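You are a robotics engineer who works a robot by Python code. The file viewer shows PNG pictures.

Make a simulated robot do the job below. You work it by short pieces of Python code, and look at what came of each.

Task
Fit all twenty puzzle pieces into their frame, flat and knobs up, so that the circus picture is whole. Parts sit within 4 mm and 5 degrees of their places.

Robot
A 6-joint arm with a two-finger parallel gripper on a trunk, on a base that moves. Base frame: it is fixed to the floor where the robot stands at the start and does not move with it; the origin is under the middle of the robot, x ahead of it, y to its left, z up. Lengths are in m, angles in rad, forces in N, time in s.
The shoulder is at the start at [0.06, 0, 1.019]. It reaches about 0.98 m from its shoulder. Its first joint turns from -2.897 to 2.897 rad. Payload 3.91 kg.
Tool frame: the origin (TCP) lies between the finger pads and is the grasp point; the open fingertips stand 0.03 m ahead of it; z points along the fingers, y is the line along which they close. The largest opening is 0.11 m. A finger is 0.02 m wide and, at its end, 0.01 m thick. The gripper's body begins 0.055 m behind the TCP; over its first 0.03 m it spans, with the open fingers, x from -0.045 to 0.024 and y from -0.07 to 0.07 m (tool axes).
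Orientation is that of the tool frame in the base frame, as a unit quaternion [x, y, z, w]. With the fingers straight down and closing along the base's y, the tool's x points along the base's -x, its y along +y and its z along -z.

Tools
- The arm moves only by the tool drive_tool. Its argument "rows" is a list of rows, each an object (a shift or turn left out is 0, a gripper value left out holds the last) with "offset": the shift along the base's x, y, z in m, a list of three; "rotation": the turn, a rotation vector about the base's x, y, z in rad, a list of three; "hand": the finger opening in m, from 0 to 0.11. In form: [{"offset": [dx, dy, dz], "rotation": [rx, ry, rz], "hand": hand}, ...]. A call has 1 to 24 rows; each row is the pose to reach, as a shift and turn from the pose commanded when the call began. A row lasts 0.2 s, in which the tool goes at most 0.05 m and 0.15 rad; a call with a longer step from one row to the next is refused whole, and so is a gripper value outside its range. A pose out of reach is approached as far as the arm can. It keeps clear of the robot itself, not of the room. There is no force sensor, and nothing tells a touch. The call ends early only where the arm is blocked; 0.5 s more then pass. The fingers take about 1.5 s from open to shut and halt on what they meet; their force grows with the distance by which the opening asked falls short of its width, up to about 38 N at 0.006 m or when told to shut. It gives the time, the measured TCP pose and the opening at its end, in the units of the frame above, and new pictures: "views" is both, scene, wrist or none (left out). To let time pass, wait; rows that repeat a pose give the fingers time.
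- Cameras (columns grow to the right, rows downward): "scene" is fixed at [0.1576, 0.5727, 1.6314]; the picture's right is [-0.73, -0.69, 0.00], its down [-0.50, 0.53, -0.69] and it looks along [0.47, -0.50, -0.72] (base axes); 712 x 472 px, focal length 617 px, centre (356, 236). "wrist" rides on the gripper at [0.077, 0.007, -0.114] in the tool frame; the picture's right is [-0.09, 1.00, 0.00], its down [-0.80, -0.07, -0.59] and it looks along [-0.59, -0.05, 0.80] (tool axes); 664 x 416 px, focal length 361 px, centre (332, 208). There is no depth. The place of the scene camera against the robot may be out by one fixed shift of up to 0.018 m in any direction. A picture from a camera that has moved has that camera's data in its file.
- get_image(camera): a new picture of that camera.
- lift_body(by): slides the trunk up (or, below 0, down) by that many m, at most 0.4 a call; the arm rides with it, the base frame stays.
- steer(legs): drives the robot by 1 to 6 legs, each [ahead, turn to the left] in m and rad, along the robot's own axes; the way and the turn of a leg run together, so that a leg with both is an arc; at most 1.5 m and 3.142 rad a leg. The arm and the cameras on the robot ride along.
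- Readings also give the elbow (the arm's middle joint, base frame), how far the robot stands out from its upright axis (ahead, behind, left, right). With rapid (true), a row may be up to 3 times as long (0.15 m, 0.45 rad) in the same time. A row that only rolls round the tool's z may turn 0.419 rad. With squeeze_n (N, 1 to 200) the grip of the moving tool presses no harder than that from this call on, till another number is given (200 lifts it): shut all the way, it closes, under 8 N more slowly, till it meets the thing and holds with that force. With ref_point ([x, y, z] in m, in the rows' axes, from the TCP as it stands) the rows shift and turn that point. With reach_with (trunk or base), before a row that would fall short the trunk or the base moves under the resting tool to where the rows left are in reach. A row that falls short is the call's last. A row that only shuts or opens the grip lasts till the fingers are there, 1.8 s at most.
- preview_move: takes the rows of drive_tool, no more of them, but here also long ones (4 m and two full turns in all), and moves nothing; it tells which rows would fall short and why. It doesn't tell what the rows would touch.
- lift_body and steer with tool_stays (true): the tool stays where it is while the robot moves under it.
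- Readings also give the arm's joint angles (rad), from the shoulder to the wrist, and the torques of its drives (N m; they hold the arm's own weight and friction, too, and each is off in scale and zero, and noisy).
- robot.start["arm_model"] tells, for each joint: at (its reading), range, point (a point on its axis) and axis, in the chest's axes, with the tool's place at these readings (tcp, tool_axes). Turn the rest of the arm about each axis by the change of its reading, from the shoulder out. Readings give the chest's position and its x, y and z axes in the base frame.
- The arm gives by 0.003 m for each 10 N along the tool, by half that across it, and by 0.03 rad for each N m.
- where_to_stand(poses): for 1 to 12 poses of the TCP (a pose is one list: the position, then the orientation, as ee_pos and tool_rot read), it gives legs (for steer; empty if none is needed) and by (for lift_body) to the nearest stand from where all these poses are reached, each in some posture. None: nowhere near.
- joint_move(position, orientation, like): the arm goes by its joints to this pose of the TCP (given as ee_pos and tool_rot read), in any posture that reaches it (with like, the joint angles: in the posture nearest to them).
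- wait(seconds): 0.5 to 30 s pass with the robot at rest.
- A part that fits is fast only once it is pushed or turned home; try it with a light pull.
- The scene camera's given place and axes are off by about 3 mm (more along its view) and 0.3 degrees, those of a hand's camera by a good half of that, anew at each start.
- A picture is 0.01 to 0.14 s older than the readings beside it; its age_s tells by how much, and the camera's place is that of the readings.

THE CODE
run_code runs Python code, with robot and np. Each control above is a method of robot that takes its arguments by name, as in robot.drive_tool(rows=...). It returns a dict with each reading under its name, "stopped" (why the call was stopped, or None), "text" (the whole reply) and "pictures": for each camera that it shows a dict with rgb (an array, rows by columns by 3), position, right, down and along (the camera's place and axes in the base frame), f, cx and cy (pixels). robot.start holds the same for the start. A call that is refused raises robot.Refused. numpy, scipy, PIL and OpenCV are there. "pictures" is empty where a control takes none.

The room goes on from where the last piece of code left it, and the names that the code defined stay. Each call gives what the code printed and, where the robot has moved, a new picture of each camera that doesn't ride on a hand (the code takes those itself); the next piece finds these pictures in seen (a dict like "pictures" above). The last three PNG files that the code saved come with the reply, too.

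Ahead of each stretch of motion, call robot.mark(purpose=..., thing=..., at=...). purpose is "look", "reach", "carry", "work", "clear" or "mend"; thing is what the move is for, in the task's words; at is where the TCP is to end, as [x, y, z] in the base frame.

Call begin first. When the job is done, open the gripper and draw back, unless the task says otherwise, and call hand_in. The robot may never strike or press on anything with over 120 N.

Request:
begin()

```text
The code runs in /workdir/runs/start0.
time: 0.0
ee_pos: [0.4119, -0.2616, 1.0615]
tool_rot: [0.0, 1.0, 0.0, 0.0]
width: 0.1099
joint angles: [0.639, 0.145, 0.0, 1.92, 0.0, 1.077, -0.639]
joint torques: [0.3, -14.14, -0.55, -8.62, -0.08, 0.17, -0.01]
elbow: [0.1351, -0.0577, 1.4093]
trunk travel left (down, up): [-0.444, 0.166]
robot x, y, heading: [-0.0031, 0.0016, 0.002]
stands out: [0.469, 0.26, 0.263, 0.332]
chest position: [-0.0001, 0.0002, 1.0181]
chest axes: [[1.0, 0.0, -0.0001], [0.0, 1.0, 0.0], [0.0001, 0.0, 1.0]]
at 0 s; pictures: scene
```

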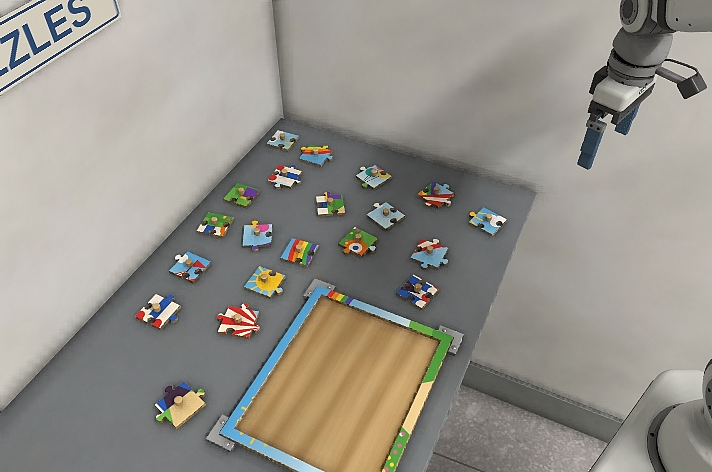

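```python
import cv2, json, os
from PIL import Image
s=robot.start
for k,v in s.items():
    if k not in('pictures',): print(k, v)
print(s['pictures'].keys())
sc=robot.get_image(camera='scene')
print(sc.keys())
print({k:v for k,v in sc['pictures']['scene'].items() if k!='rgb'})
w=robot.get_image(camera='wrist')
print({k:v for k,v in w['pictures']['wrist'].items() if k!='rgb'})
Image.fromarray(w['pictures']['wrist']['rgb']).save('w0.png')
im=sc['pictures']['scene']['rgb']
Image.fromarray(cv2.resize(im[100:472,100:560],None,fx=3,fy=3,interpolation=cv2.INTER_CUBIC)).save('s0.png')
print(os.getcwd(), os.listdir('.'))
```

```text
stopped None
text time: 0.0
ee_pos: [0.4119, -0.2616, 1.0615]
tool_rot: [0.0, 1.0, 0.0, 0.0]
width: 0.1099
joint angles: [0.639, 0.145, 0.0, 1.92, 0.0, 1.077, -0.639]
joint torques: [0.3, -14.14, -0.55, -8.62, -0.08, 0.17, -0.01]
elbow: [0.1351, -0.0577, 1.4093]
trunk travel left (down, up): [-0.444, 0.166]
robot x, y, heading: [-0.0031, 0.0016, 0.002]
stands out: [0.469, 0.26, 0.263, 0.332]
chest position: [-0.0001, 0.0002, 1.0181]
chest axes: [[1.0, 0.0, -0.0001], [0.0, 1.0, 0.0], [0.0001, 0.0, 1.0]]
time 0.0
ee_pos [0.4119, -0.2616, 1.0615]
tool_rot [0.0, 1.0, 0.0, 0.0]
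width 0.1099
joint angles [0.639, 0.145, 0.0, 1.92, 0.0, 1.077, -0.639]
joint torques [0.3, -14.14, -0.55, -8.62, -0.08, 0.17, -0.01]
elbow [0.1351, -0.0577, 1.4093]
trunk travel left (down, up) [-0.444, 0.166]
robot x, y, heading [-0.0031, 0.0016, 0.002]
stands out [0.469, 0.26, 0.263, 0.332]
chest position [-0.0001, 0.0002, 1.0181]
chest axes [[1.0, 0.0, -0.0001], [0.0, 1.0, 0.0], [0.0001, 0.0, 1.0]]
arm_model {'at': [0.63809, 0.14556, 0.0, 1.91916, -0.00017, 1.07687, -0.63809], 'range': [[-2.86234, 2.86234], [-1.46608, 2.05949], [0.0, 0.0], [0.03491, 2.56563], [-2.86234, 2.86234], [-2.00713, 2.00713], [-3.00197, 3.00197]], 'point': [[0.0599, 0.0, -0.1598], [0.0599, 0.0, 0.0002], [0.0739, -0.0104, 0.1189], [0.1366, -0.0568, 0.3904], [0.2347, -0.1296, 0.3676], [0.4126, -0.2616, 0.2483], [0.4126, -0.2616, 0.1783]], 'axis': [[0.0001, 0.0, -1.0], [0.5956, 0.8033, 0.0], [0.0, 0.0, 0.0], [0.5956, 0.8033, 0.0], [0.7073, -0.5244, -0.4741], [0.5956, 0.8033, 0.0], [0.0, -0.0001, -1.0]], 'slides': [False, False, False, False, False, False, False], 'tcp': [0.4126, -0.2616, 0.0433], 'tool_axes': [[-1.0, 0.0, 0.0], [0.0, 1.0, -0.0001], [0.0, -0.0001, -1.0]]}
dict_keys(['scene', 'wrist'])
dict_keys(['stopped', 'text', 'taken', 'pictures'])
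{'position': array([0.1576, 0.5727, 1.6314]), 'right': array([-0.7252, -0.6885,  0.    ]), 'down': array([-0.499 ,  0.5256, -0.689 ]), 'along': array([ 0.4744, -0.4997, -0.7248]), 'f': 617.2, 'cx': 356.0, 'cy': 236.0, 'age_s': 0.089}
{'position': array([ 0.336 , -0.2553,  1.1764]), 'right': array([8.810e-02, 9.961e-01, 1.000e-04]), 'down': array([ 0.8007, -0.0708,  0.595 ]), 'along': array([ 0.5927, -0.0523, -0.8038]), 'f': 360.6, 'cx': 332.0, 'cy': 208.0, 'age_s': 0.043}
/workdir/runs/start0 ['now.json', '.link', 's0.png', '.new', '.mark', '.shown', 'printed.txt', 'w0.png', 'pics']
at 0 s; pictures: w0.png, s0.png
```

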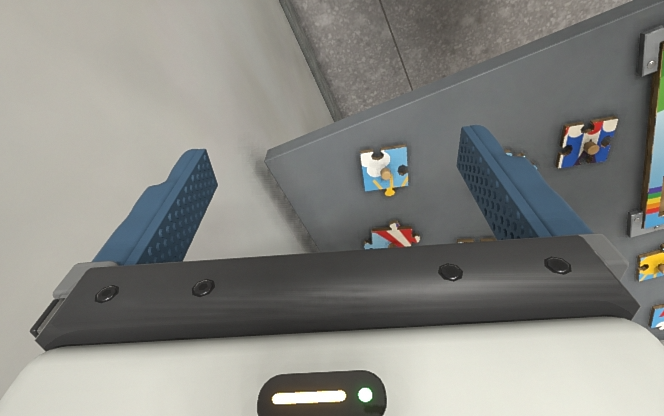

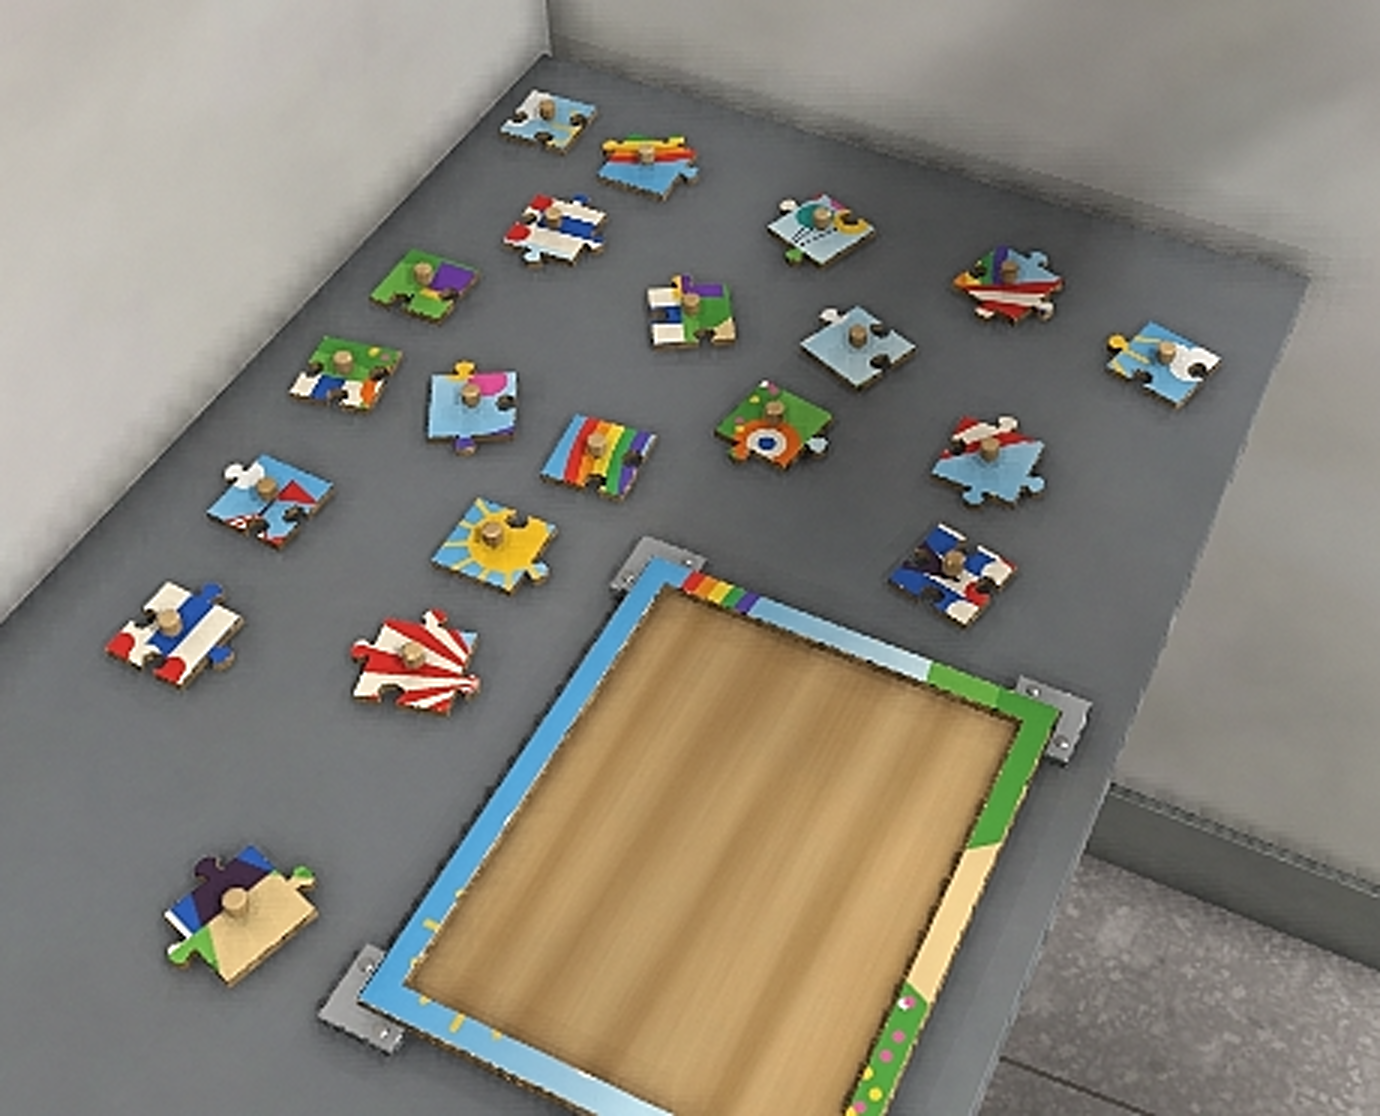

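```python
S0=sc['pictures']['scene']; W0=w['pictures']['wrist']
def ray(c,u,v):
    d=c['along']+c['right']*(u-c['cx'])/c['f']+c['down']*(v-c['cy'])/c['f']
    return d/np.linalg.norm(d)
def tri(obs):
    A=np.zeros((3,3));b=np.zeros(3)
    for c,u,v in obs:
        d=ray(c,u,v);M=np.eye(3)-np.outer(d,d);A+=M;b+=M@c['position']
    p=np.linalg.solve(A,b)
    return p,[np.linalg.norm(np.cross(p-c['position'],ray(c,u,v))) for c,u,v in obs]
def onz(c,u,v,z):
    d=ray(c,u,v);return c['position']+d*(z-c['position'][2])/d[2]
def proj(c,P):
    P=np.asarray(P,float)-c['position'];z=P@c['along']
    return np.stack([c['cx']+c['f']*(P@c['right'])/z,c['cy']+c['f']*(P@c['down'])/z],-1)
def crop(c,x0,y0,x1,y1,k,name):
    Image.fromarray(cv2.resize(c['rgb'][y0:y1,x0:x1],None,fx=k,fy=k,interpolation=cv2.INTER_CUBIC)).save(name)
crop(W0,340,10,664,290,4,'w0c.png')
crop(S0,380,160,560,370,6,'s0c.png')
print(tri([(S0,489,216.3),(W0,386,174)]))
print(tri([(S0,418.3,286),(W0,592,149)]))
print(open('now.json').read()[:600]); print(os.listdir('pics'))
```

```text
(array([ 0.55618803, -0.21054487,  0.80742822]), [np.float64(0.006341093610792579), np.float64(0.006341093610792353)])
(array([0.5424261 , 0.01754616, 0.81156489]), [np.float64(0.005400735772453541), np.float64(0.005400735772453521)])
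{"scene": "pics/001_scene"}
['001_scene.png', '000_scene.png', '002_scene.png', '000_wrist.json', '000_scene.json', '000_wrist.png', '003_wrist.png', '003_wrist.json', '002_scene.json', '001_scene.json']
at 0 s; pictures: w0c.png, s0c.png
```

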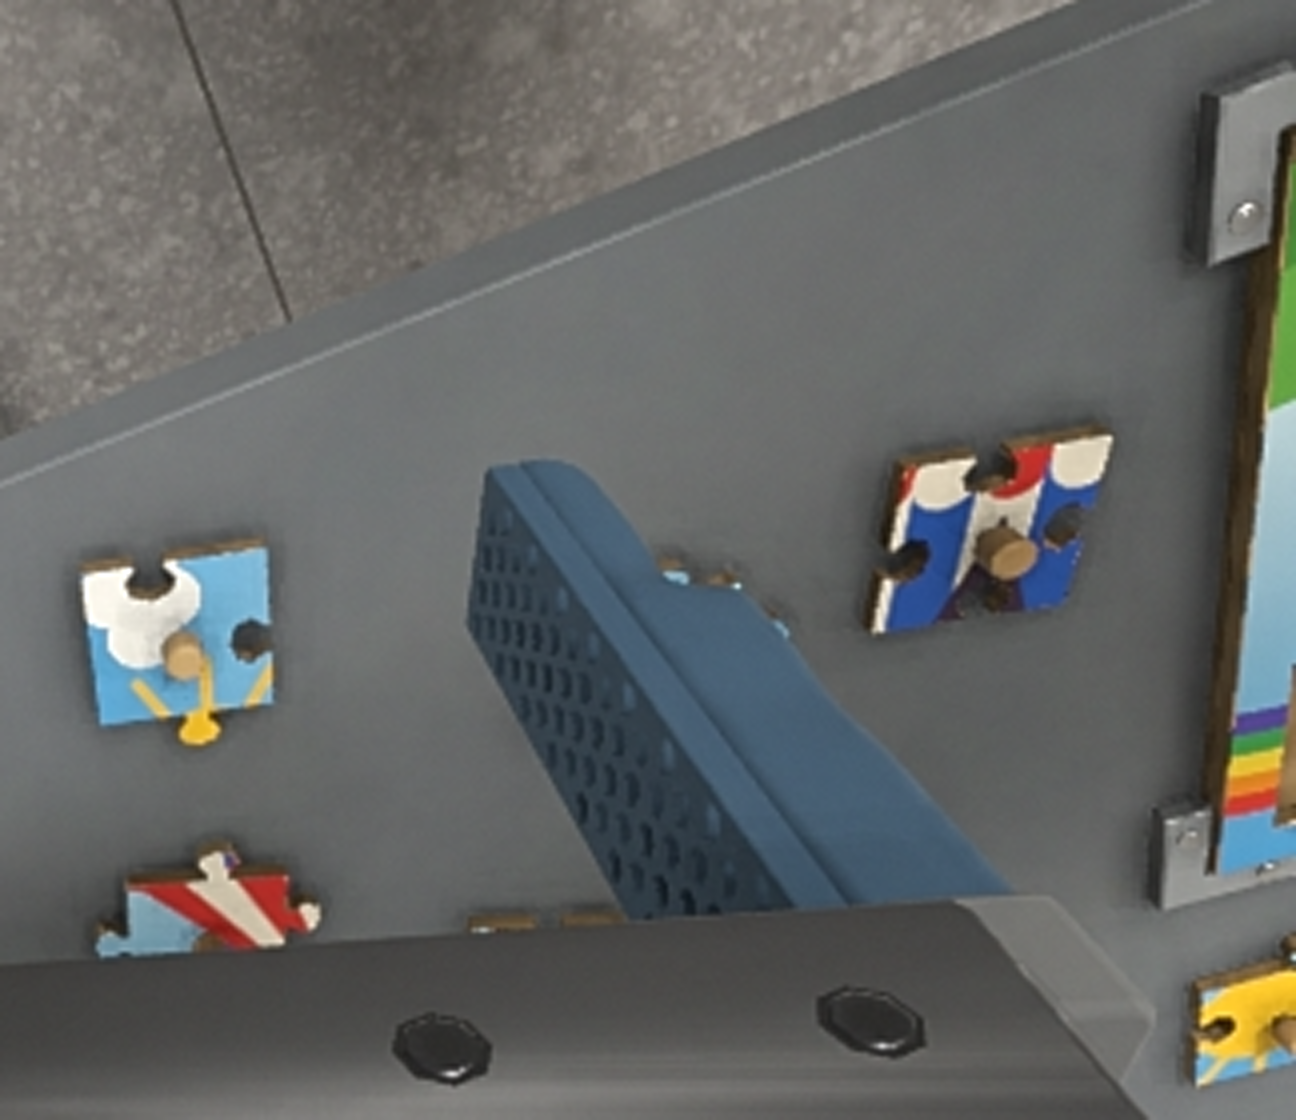

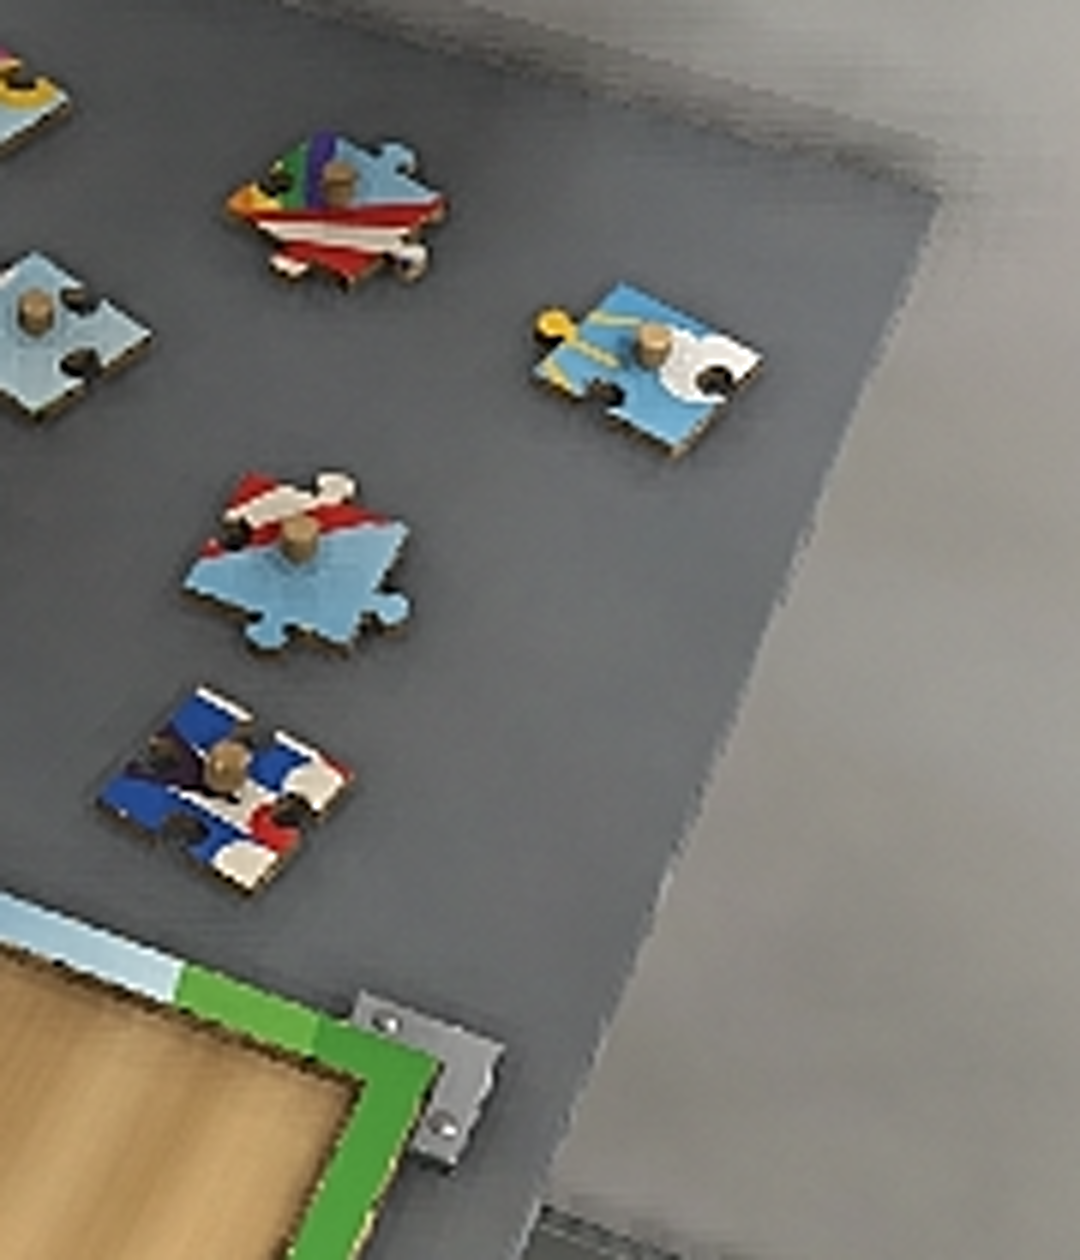

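```python
def rect(c,x0,x1,y0,y1,z,res,interp=cv2.INTER_CUBIC):
    # top view: image up = +x, image left = +y
    xs=np.arange(x1,x0,-res); ys=np.arange(y1,y0,-res)
    X,Y=np.meshgrid(xs,ys,indexing='ij')
    uv=proj(c,np.stack([X,Y,np.full_like(X,z)],-1)).astype(np.float32)
    return cv2.remap(c['rgb'],uv[...,0],uv[...,1],interp)
def grid(img,x1,y1,res,step=0.1):
    img=img.copy();H,Wd=img.shape[:2]
    for x in np.arange(np.ceil((x1-H*res)/step)*step,x1,step):
        r=int((x1-x)/res);cv2.line(img,(0,r),(14,r),(255,255,0),1);cv2.putText(img,'%.2f'%x,(16,r+4),0,0.45,(255,255,0),1)
    for y in np.arange(np.ceil((y1-Wd*res)/step)*step,y1,step):
        r=int((y1-y)/res);cv2.line(img,(r,0),(r,14),(255,255,0),1);cv2.putText(img,'%.2f'%y,(r-18,28),0,0.45,(255,255,0),1)
    return img
R=rect(S0,0.3,1.15,-0.4,0.6,0.797,0.0006)
Image.fromarray(grid(R,1.15,0.6,0.0006)).save('r0.png')
# matches
m=[((620/6+380,283/6+160),(100/4+340,724/4+10)),((763/6+380,357/6+160),(83/4+340,572/4+10)),((678/6+380,447/6+160),(267/4+340,548/4+10)),((533/6+380,372/6+160),(273/4+340,703/4+10)),
((200/6+380,687/6+160),(872/4+340,633/4+10)),((353/6+380,775/6+160),(903/4+340,464/4+10)),((250/6+380,888/6+160),(1114/4+340,434/4+10)),((387/6+380,1020/6+160),(1243/4+340,213/4+10))]
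for a,b in m: print(tri([(S0,a[0]-.5,a[1]-.5),(W0,b[0]-.5,b[1]-.5)]))
```

```text
(array([ 0.58583316, -0.23591694,  0.79550596]), [np.float64(0.0059832595389044665), np.float64(0.005983259538904723)])
(array([ 0.53273495, -0.23932506,  0.79445908]), [np.float64(0.005730543950886823), np.float64(0.005730543950886668)])
(array([ 0.52890709, -0.18603836,  0.79576694]), [np.float64(0.0057852714064211865), np.float64(0.005785271406421195)])
(array([ 0.58184545, -0.18221706,  0.79631211]), [np.float64(0.006262089748592454), np.float64(0.0062620897485923515)])
(array([ 0.57225706, -0.00546607,  0.79884339]), [np.float64(0.005114172411652883), np.float64(0.005114172411652879)])
(array([ 0.51923471, -0.01087658,  0.79712972]), [np.float64(0.004498536920950389), np.float64(0.004498536920950265)])
(array([0.51411994, 0.0424397 , 0.79944299]), [np.float64(0.004558545460135284), np.float64(0.004558545460135236)])
(array([0.45770666, 0.05231301, 0.79989833]), [np.float64(0.003646899102297346), np.float64(0.003646899102297422)])
at 0 s; pictures: r0.png
```

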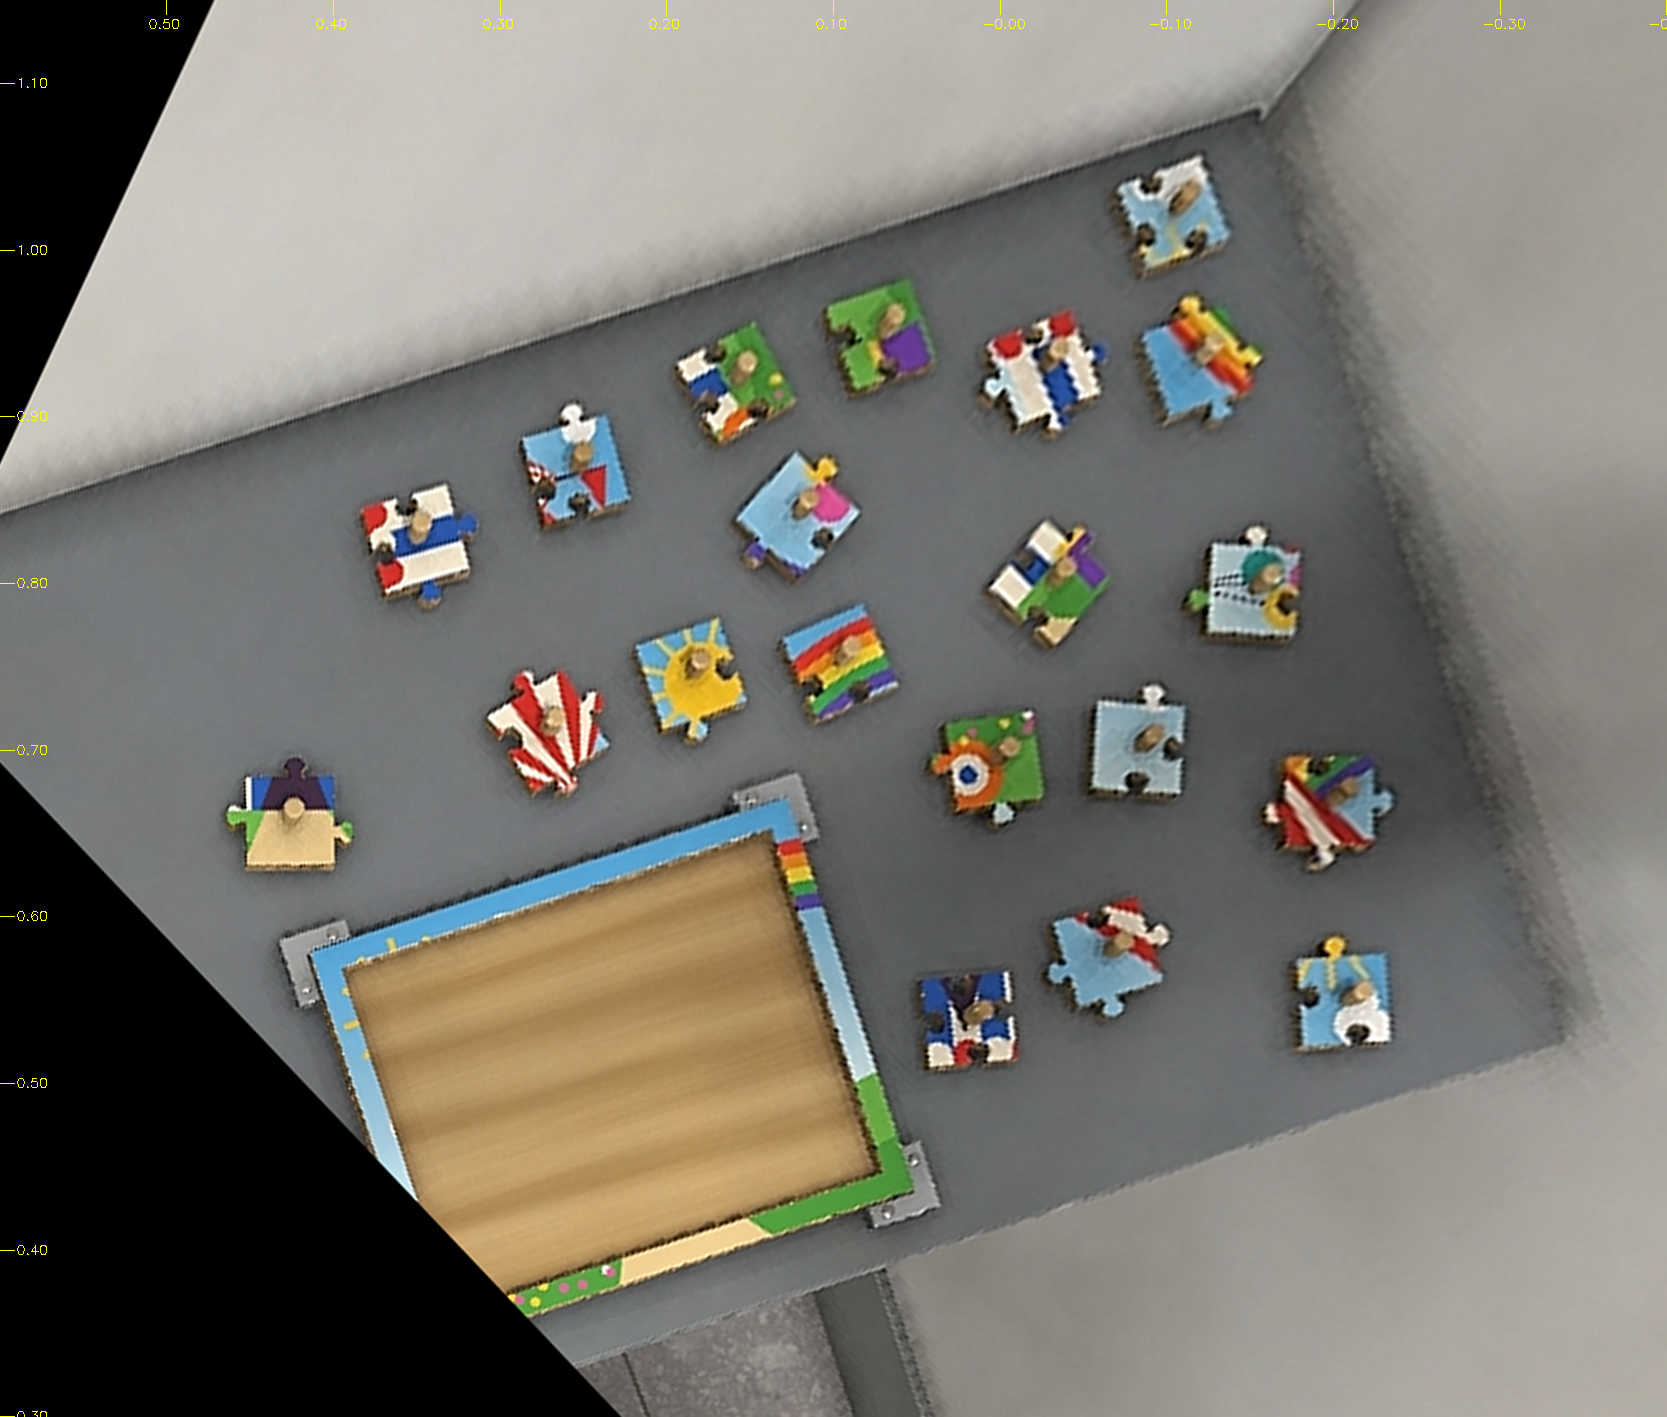

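```python
px={'A':(1172,215),'B':(1195,365),'C':(1042,375),'D':(880,338),'E':(735,380),'F':(575,470),'G':(415,543),'H':(797,517),'I':(1048,583),'J':(1250,588),'K':(690,678),'L':(838,662),'M':(548,732),'N':(993,760),'O':(1138,747),'P':(1325,805),'Q':(290,820),'R':(968,1018),'S':(1108,955),'T':(1343,998)}
P0={k:np.array([1.15-v[1]*.0006,0.6-v[0]*.0006]) for k,v in px.items()}
tiles=[]
for k,p in P0.items():
    t=rect(S0,p[0]-.05,p[0]+.05,p[1]-.05,p[1]+.05,0.797,0.1/320,cv2.INTER_LANCZOS4)[:320,:320].copy()
    cv2.putText(t,k,(5,25),0,0.9,(255,255,0),2);tiles.append(t)
Image.fromarray(np.vstack([np.hstack(tiles[i*5:i*5+5]) for i in range(4)])).save('tiles.png')
print(P0)
```

```text
{'A': array([ 1.021 , -0.1032]), 'B': array([ 0.931, -0.117]), 'C': array([ 0.925 , -0.0252]), 'D': array([0.9472, 0.072 ]), 'E': array([0.922, 0.159]), 'F': array([0.868, 0.255]), 'G': array([0.8242, 0.351 ]), 'H': array([0.8398, 0.1218]), 'I': array([ 0.8002, -0.0288]), 'J': array([ 0.7972, -0.15  ]), 'K': array([0.7432, 0.186 ]), 'L': array([0.7528, 0.0972]), 'M': array([0.7108, 0.2712]), 'N': array([0.694 , 0.0042]), 'O': array([ 0.7018, -0.0828]), 'P': array([ 0.667, -0.195]), 'Q': array([0.658, 0.426]), 'R': array([0.5392, 0.0192]), 'S': array([ 0.577 , -0.0648]), 'T': array([ 0.5512, -0.2058])}
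at 0 s; pictures: tiles.png
```

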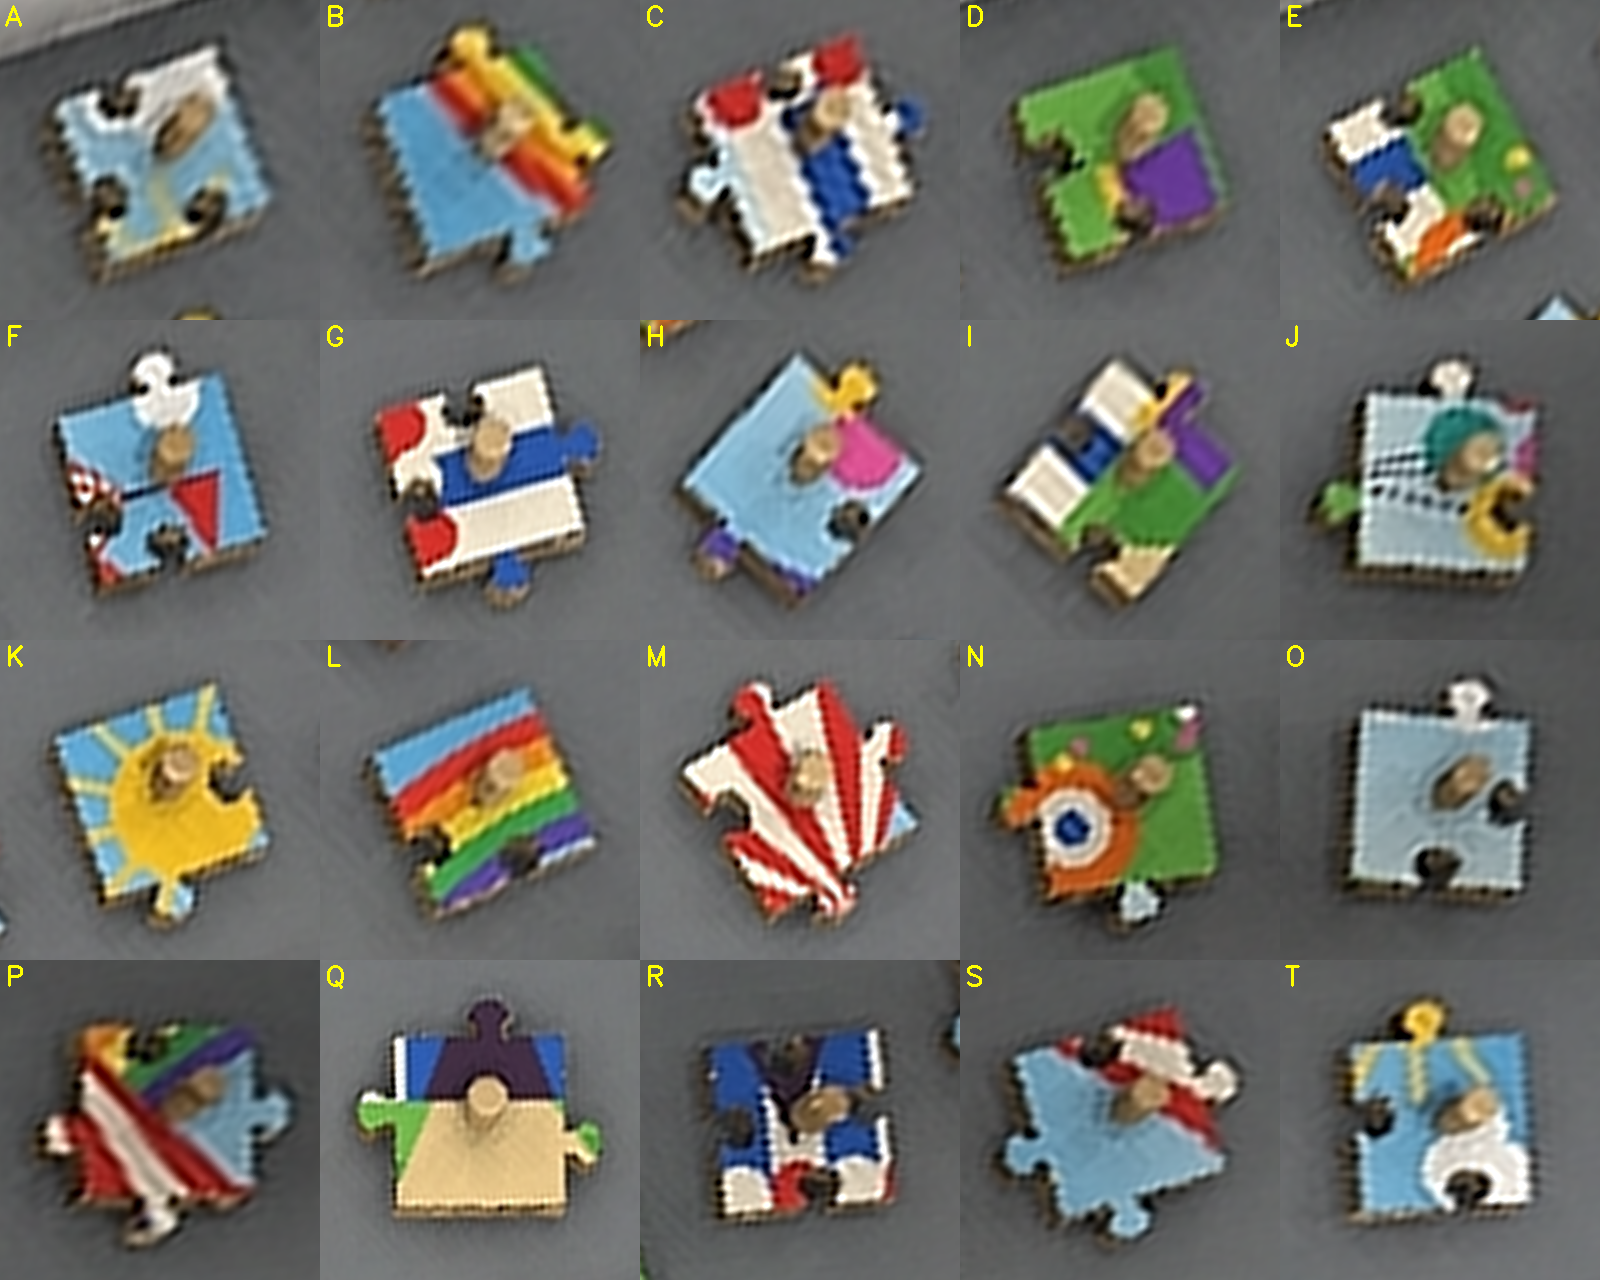

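```python
crop(S0,230,60,390,200,7,'a.png')
crop(S0,420,150,712,472,4,'b.png')
crop(W0,220,0,420,260,5,'c.png')
from scipy.spatial.transform import Rotation as Rot
def Rdown(yaw,tilt=0.0):
    # yaw about base z of the nominal down pose; tilt>0: fingers point away from the camera side
    return Rot.from_euler('z',yaw)*Rot.from_euler('y',-tilt)*Rot.from_quat([0,1,0,0])
for k in 'ABDEFGJHQ':
    print(k, robot.where_to_stand(poses=[list(P0[k])+[0.84]+list(Rdown(0).as_quat())]))
```

```text
A {'stopped': None, 'text': 'legs: [[0.375, 0.0]]\nby: 0.1', 'legs': [[0.375, 0.0]], 'by': 0.1, 'pictures': {}}
B {'stopped': None, 'text': 'legs: [[0.3, 0.0]]\nby: 0.1', 'legs': [[0.3, 0.0]], 'by': 0.1, 'pictures': {}}
D {'stopped': None, 'text': 'legs: [[0.3, 0.0]]\nby: 0.1', 'legs': [[0.3, 0.0]], 'by': 0.1, 'pictures': {}}
E {'stopped': None, 'text': 'legs: [[0.3, 0.0]]\nby: 0.1', 'legs': [[0.3, 0.0]], 'by': 0.1, 'pictures': {}}
F {'stopped': None, 'text': 'legs: [[0.0, 0.321], [0.2372, 0.0], [0.0, -0.321]]\nby: 0.1', 'legs': [[0.0, 0.321], [0.2372, 0.0], [0.0, -0.321]], 'by': 0.1, 'pictures': {}}
G {'stopped': None, 'text': 'legs: [[0.0, 0.321], [0.2372, 0.0], [0.0, -0.321]]\nby: 0.1', 'legs': [[0.0, 0.321], [0.2372, 0.0], [0.0, -0.321]], 'by': 0.1, 'pictures': {}}
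J {'stopped': None, 'text': 'legs: [[0.15, 0.0]]\nby: 0.0', 'legs': [[0.15, 0.0]], 'by': 0.0, 'pictures': {}}
H {'stopped': None, 'text': 'legs: [[0.225, 0.0]]\nby: 0.1', 'legs': [[0.225, 0.0]], 'by': 0.1, 'pictures': {}}
Q {'stopped': None, 'text': 'legs: [[0.15, 0.0]]\nby: 0.0', 'legs': [[0.15, 0.0]], 'by': 0.0, 'pictures': {}}
at 0 s; pictures: scene, a.png, b.png, c.png
```

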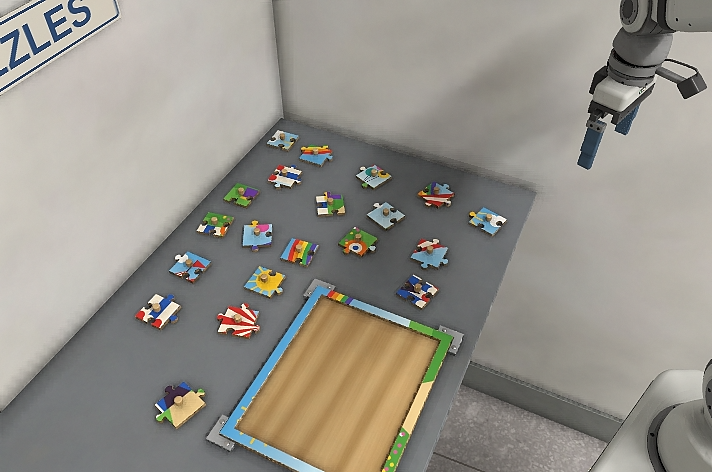

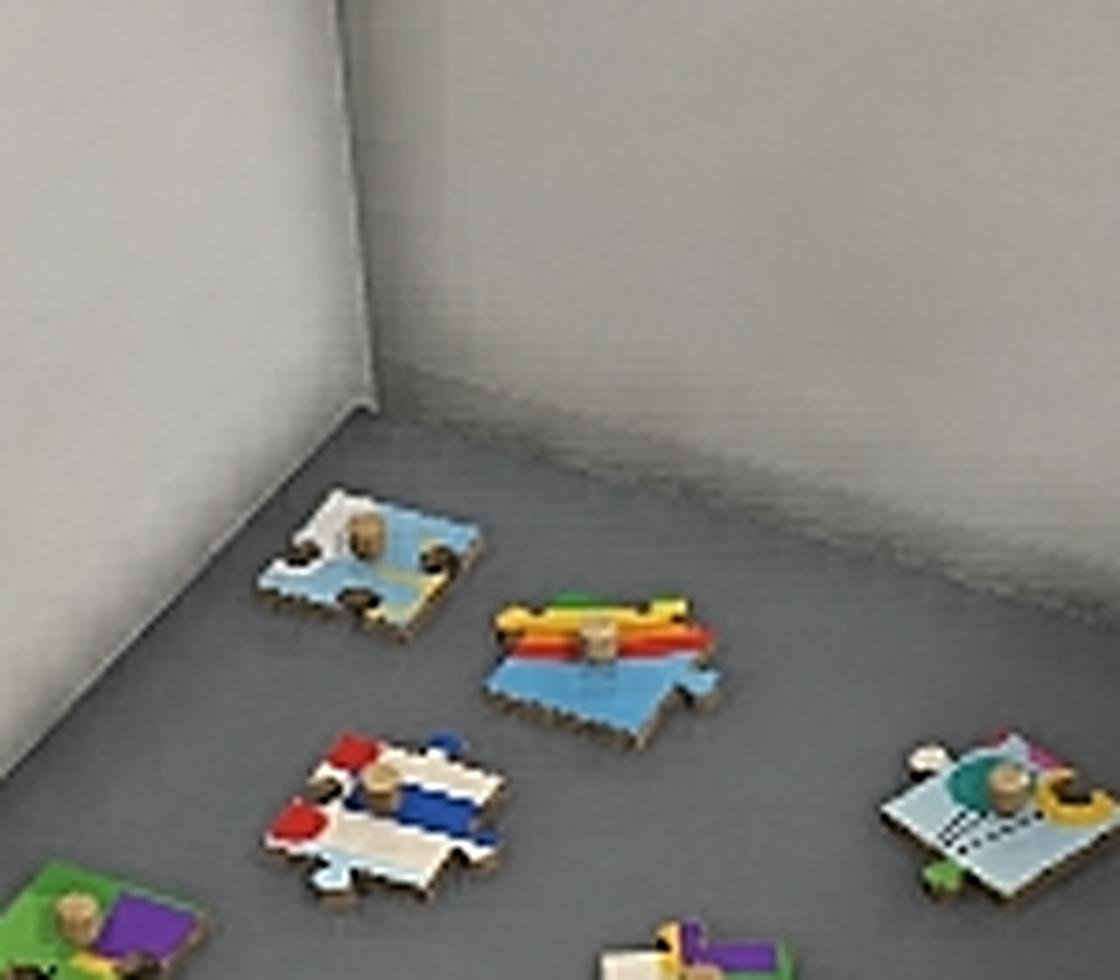

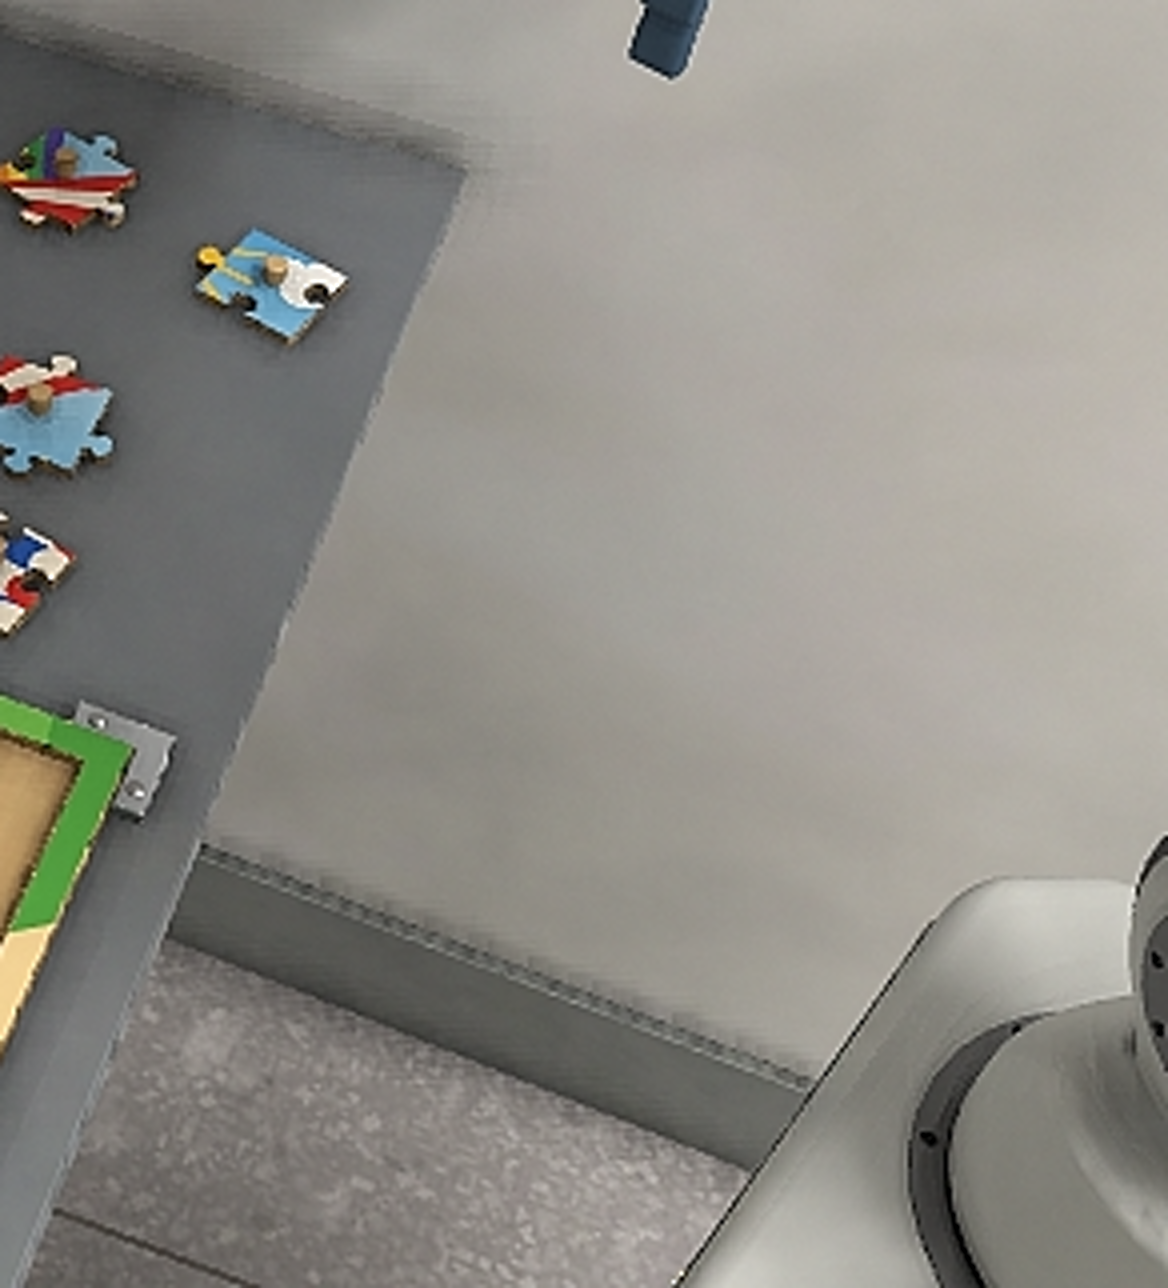

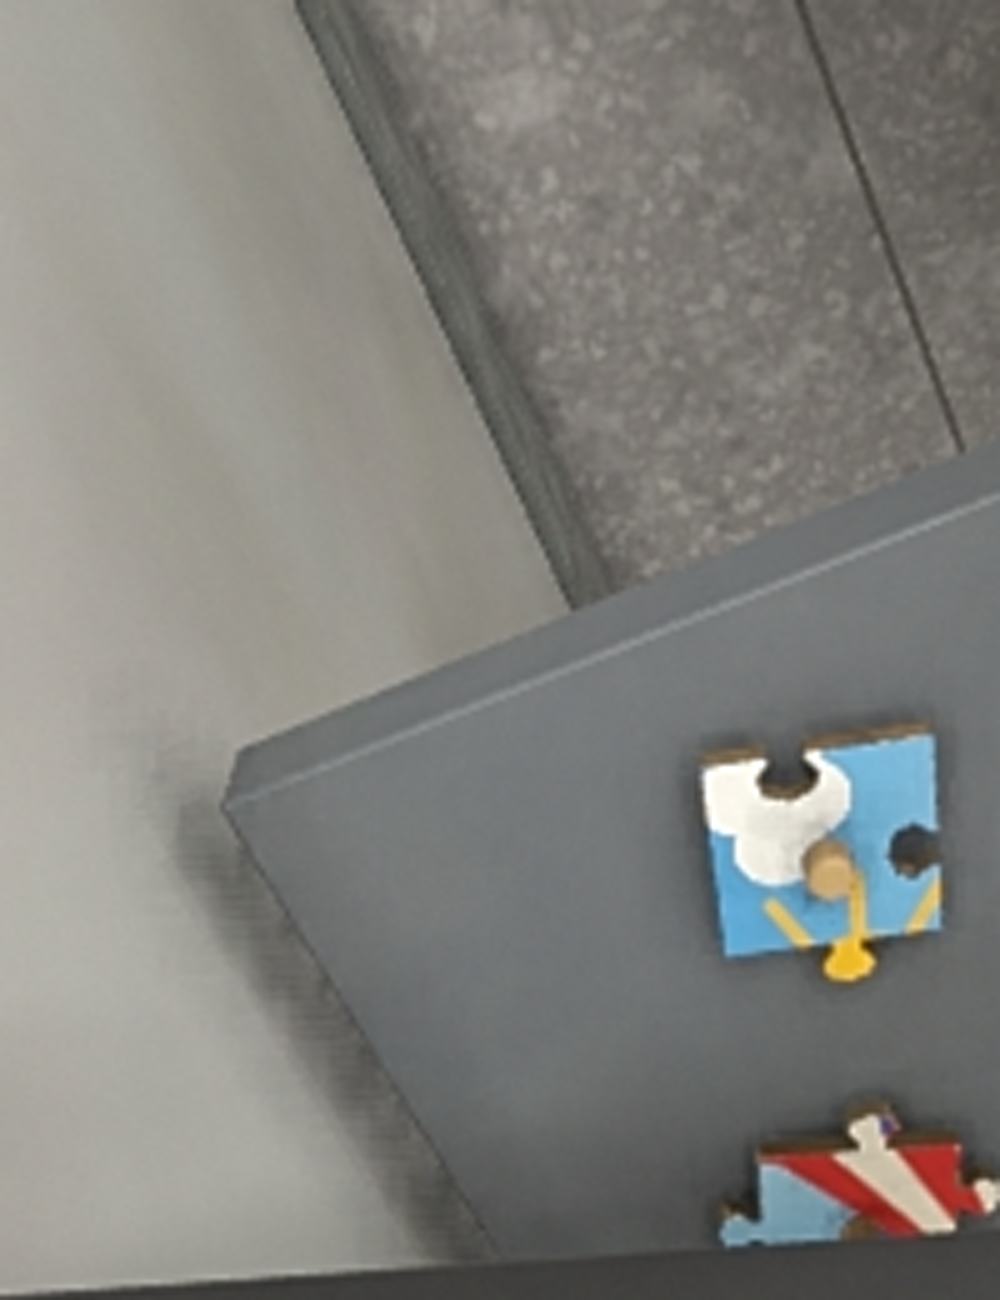

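```python
ring=[(910,1150),(1020,1018),(935,1072),(925,1265),(970,1037),(1060,1012)]
for z in (0.70,0.75,0.78,0.80,0.82,0.86):
    pts=np.array([onz(S0,420+a/4,150+b/4,z) for a,b in ring])
    print(z,np.round(np.linalg.norm(pts[:,:2]-[0.06,0],axis=1),3),[np.round(onz(S0,420+a/4,150+b/4,z)[:2],3) for a,b in [(935,920),(675,1285),(1000,878),(1120,880)]])
# skirting/floor line
print([np.round(onz(S0,420+a/4,150+b/4,0),3) for a,b in [(170,942),(750,1170)]])
print([np.round(onz(W0,220+a/5,b/5,0),3) for a,b in [(355,0),(610,590)]])
print('table edge wrist',[np.round(onz(W0,u,v,0.79),3) for u,v in [(264.5,161),(420,99),(640,11)]])
print('floor seen up to',[np.round(onz(W0,u,v,0),3) for u,v in [(345,115),(420,88),(600,10)]])
print('back edge',[np.round(onz(S0,u,v,0.79),3) for u,v in [(281,118),(230,171),(0,413),(536.7,192.3),(420,472)]])
AM=robot.start['arm_model']
at=np.array(AM['at']);pts=np.array(AM['point']);ax=np.array(AM['axis']);rng=np.array(AM['range'])
def fk(q,full=False):
    T=np.eye(4);Ps=[]
    for i in range(7):
        Ps.append((T@np.r_[pts[i],1])[:3])
        if i==2: continue
        Rm=Rot.from_rotvec(ax[i]/np.linalg.norm(ax[i])*(q[i]-at[i])).as_matrix()
        Ti=np.eye(4);Ti[:3,:3]=Rm;Ti[:3,3]=pts[i]-Rm@pts[i];T=T@Ti
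    E=np.eye(4);E[:3,:3]=np.array(AM['tool_axes']).T;E[:3,3]=AM['tcp']
    return (T@E,Ps) if full else T@E
for q4 in (0.035,0.2,0.4,0.6,1.0,2.3,2.5656):
    q=at.copy();q[3]=q4;_,Ps=fk(q,True);print(q4,np.linalg.norm(Ps[5]-Ps[1]))
```

```text
0.7 [0.096 0.165 0.13  0.05  0.15  0.175] [array([ 0.166, -0.173]), array([0.168, 0.045]), array([ 0.155, -0.212]), array([ 0.117, -0.247])]
0.75 [0.077 0.131 0.104 0.045 0.119 0.138] [array([ 0.166, -0.133]), array([0.167, 0.074]), array([ 0.155, -0.17 ]), array([ 0.119, -0.203])]
0.78 [0.071 0.111 0.091 0.052 0.102 0.117] [array([ 0.165, -0.109]), array([0.167, 0.091]), array([ 0.155, -0.145]), array([ 0.12 , -0.176])]
0.8 [0.07  0.099 0.084 0.06  0.093 0.104] [array([ 0.165, -0.093]), array([0.167, 0.102]), array([ 0.155, -0.128]), array([ 0.121, -0.159])]
0.82 [0.073 0.089 0.08  0.07  0.085 0.091] [array([ 0.165, -0.077]), array([0.166, 0.113]), array([ 0.155, -0.111]), array([ 0.122, -0.141])]
0.86 [0.084 0.073 0.079 0.091 0.077 0.071] [array([ 0.165, -0.045]), array([0.166, 0.136]), array([ 0.155, -0.077]), array([ 0.124, -0.106])]
[array([ 0.575, -0.326,  0.   ]), array([ 0.178, -0.459, -0.   ])]
[array([ 0.46 , -0.383,  0.   ]), array([ 0.824, -0.264,  0.   ])]
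table edge wrist [array([ 0.543, -0.356,  0.79 ]), array([ 0.482, -0.172,  0.79 ]), array([0.415, 0.031, 0.79 ])]
floor seen up to [array([ 0.815, -0.253,  0.   ]), array([ 0.744, -0.004,  0.   ]), array([0.563, 0.501, 0.   ])]
back edge [array([ 1.091, -0.16 ,  0.79 ]), array([1.028, 0.038, 0.79 ]), array([0.841, 0.617, 0.79 ]), array([ 0.528, -0.346,  0.79 ]), array([0.335, 0.258, 0.79 ])]
0.035 0.7710977438521067
0.2 0.7736038904407718
0.4 0.7695981089005982
0.6 0.7579144380270518
1.0 0.712058574558323
2.3 0.38451783369229925
2.5656 0.29262357855194837
at 0 s; pictures: none, as the robot has not moved
```

```python
import pickle
from scipy.spatial.transform import Slerp
from scipy.interpolate import CubicSpline, PchipInterpolator
ST={'p':np.array(robot.start['ee_pos']),'R':Rot.from_quat(robot.start['tool_rot']),'r':robot.start}
CMD={'p':ST['p'].copy(),'R':ST['R']}
LOG=[]
def upd(r):
    ST['p']=np.array(r['ee_pos']);ST['R']=Rot.from_quat(r['tool_rot']);ST['r']=r
    if r.get('stopped'): print('STOPPED',r['stopped'])
def snap(tag):
    c=robot.get_image(camera='wrist')['pictures']['wrist']
    c=dict(c);c['tag']=tag;c['ee']=ST['p'].copy();c['q']=ST['R'].as_quat();c['width']=ST['r']['width'];c['joints']=ST['r']['joint angles']
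    c['cmd_p']=CMD['p'].copy();c['cmd_q']=CMD['R'].as_quat()
    LOG.append(c);return c
def mkrows(poses,hands=None):
    rows=[]
    for i,(p,Rr) in enumerate(poses):
        d={'offset':[float(x) for x in p-CMD['p']],'rotation':[float(x) for x in (Rr*CMD['R'].inv()).as_rotvec()]}
        if hands is not None and hands[i] is not None: d['hand']=float(hands[i])
        rows.append(d)
    return rows
def run(poses,hands=None,**kw):
    r=robot.drive_tool(rows=mkrows(poses,hands),**kw)
    CMD['p']=np.array(poses[-1][0],float);CMD['R']=poses[-1][1];upd(r)
    return r
def ease(n):
    t=np.arange(1,n+1)/n
    return 0.35*t+0.65*(t*t*(3-2*t))
def show(r=None):
    r=r or ST['r']
    print('t',r['time'],'ee',r['ee_pos'],'err mm',np.round((ST['p']-CMD['p'])*1e3,1),'rot err deg',np.round(np.degrees((ST['R']*CMD['R'].inv()).as_rotvec()),2),'w',r['width'],'q',r['joint angles'])
def save(c,name,k=2):
    Image.fromarray(cv2.resize(c['rgb'],None,fx=k,fy=k,interpolation=cv2.INTER_CUBIC)).save(name)
CMD['R']=Rdown(0)
p0=CMD['p'].copy();p1=np.array([0.405,0.20,1.05])
poses=[(p0+(p1-p0)*s,Rdown(0.31*s)) for s in ease(13)]
print(robot.preview_move(rows=mkrows(poses))['text'])
robot.mark(purpose='reach',thing='puzzle piece with the sun (top left corner)',at=[0.743,0.186,0.83])
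r=run(poses,[0.03]*13);show()
c1=snap('frame1');save(c1,'a.png')
print({k:v for k,v in c1.items() if k!='rgb'})
```

```text
every row is in reach
t 3.1 ee [0.4073, 0.1988, 1.0495] err mm [ 2.3 -1.2 -0.5] rot err deg [-0.21 -0.15 -0.16] w 0.0306 q [-0.522, 0.068, 0.0, 2.051, -0.005, 1.025, 0.22]
{'position': array([0.3316, 0.1828, 1.1628]), 'right': array([-0.2152,  0.9766, -0.0047]), 'down': array([0.7838, 0.1756, 0.5956]), 'along': array([ 0.5825,  0.1245, -0.8033]), 'f': 360.6, 'cx': 332.0, 'cy': 208.0, 'age_s': 0.014, 'tag': 'frame1', 'ee': array([0.4073, 0.1988, 1.0495]), 'q': array([-0.15303382,  0.98821842, -0.00200044,  0.00100022]), 'width': 0.0306, 'joints': [-0.522, 0.068, 0.0, 2.051, -0.005, 1.025, 0.22], 'cmd_p': array([0.405, 0.2  , 1.05 ]), 'cmd_q': array([-0.1543801 ,  0.98801153,  0.        ,  0.        ])}
at 3 s; pictures: scene, a.png
```

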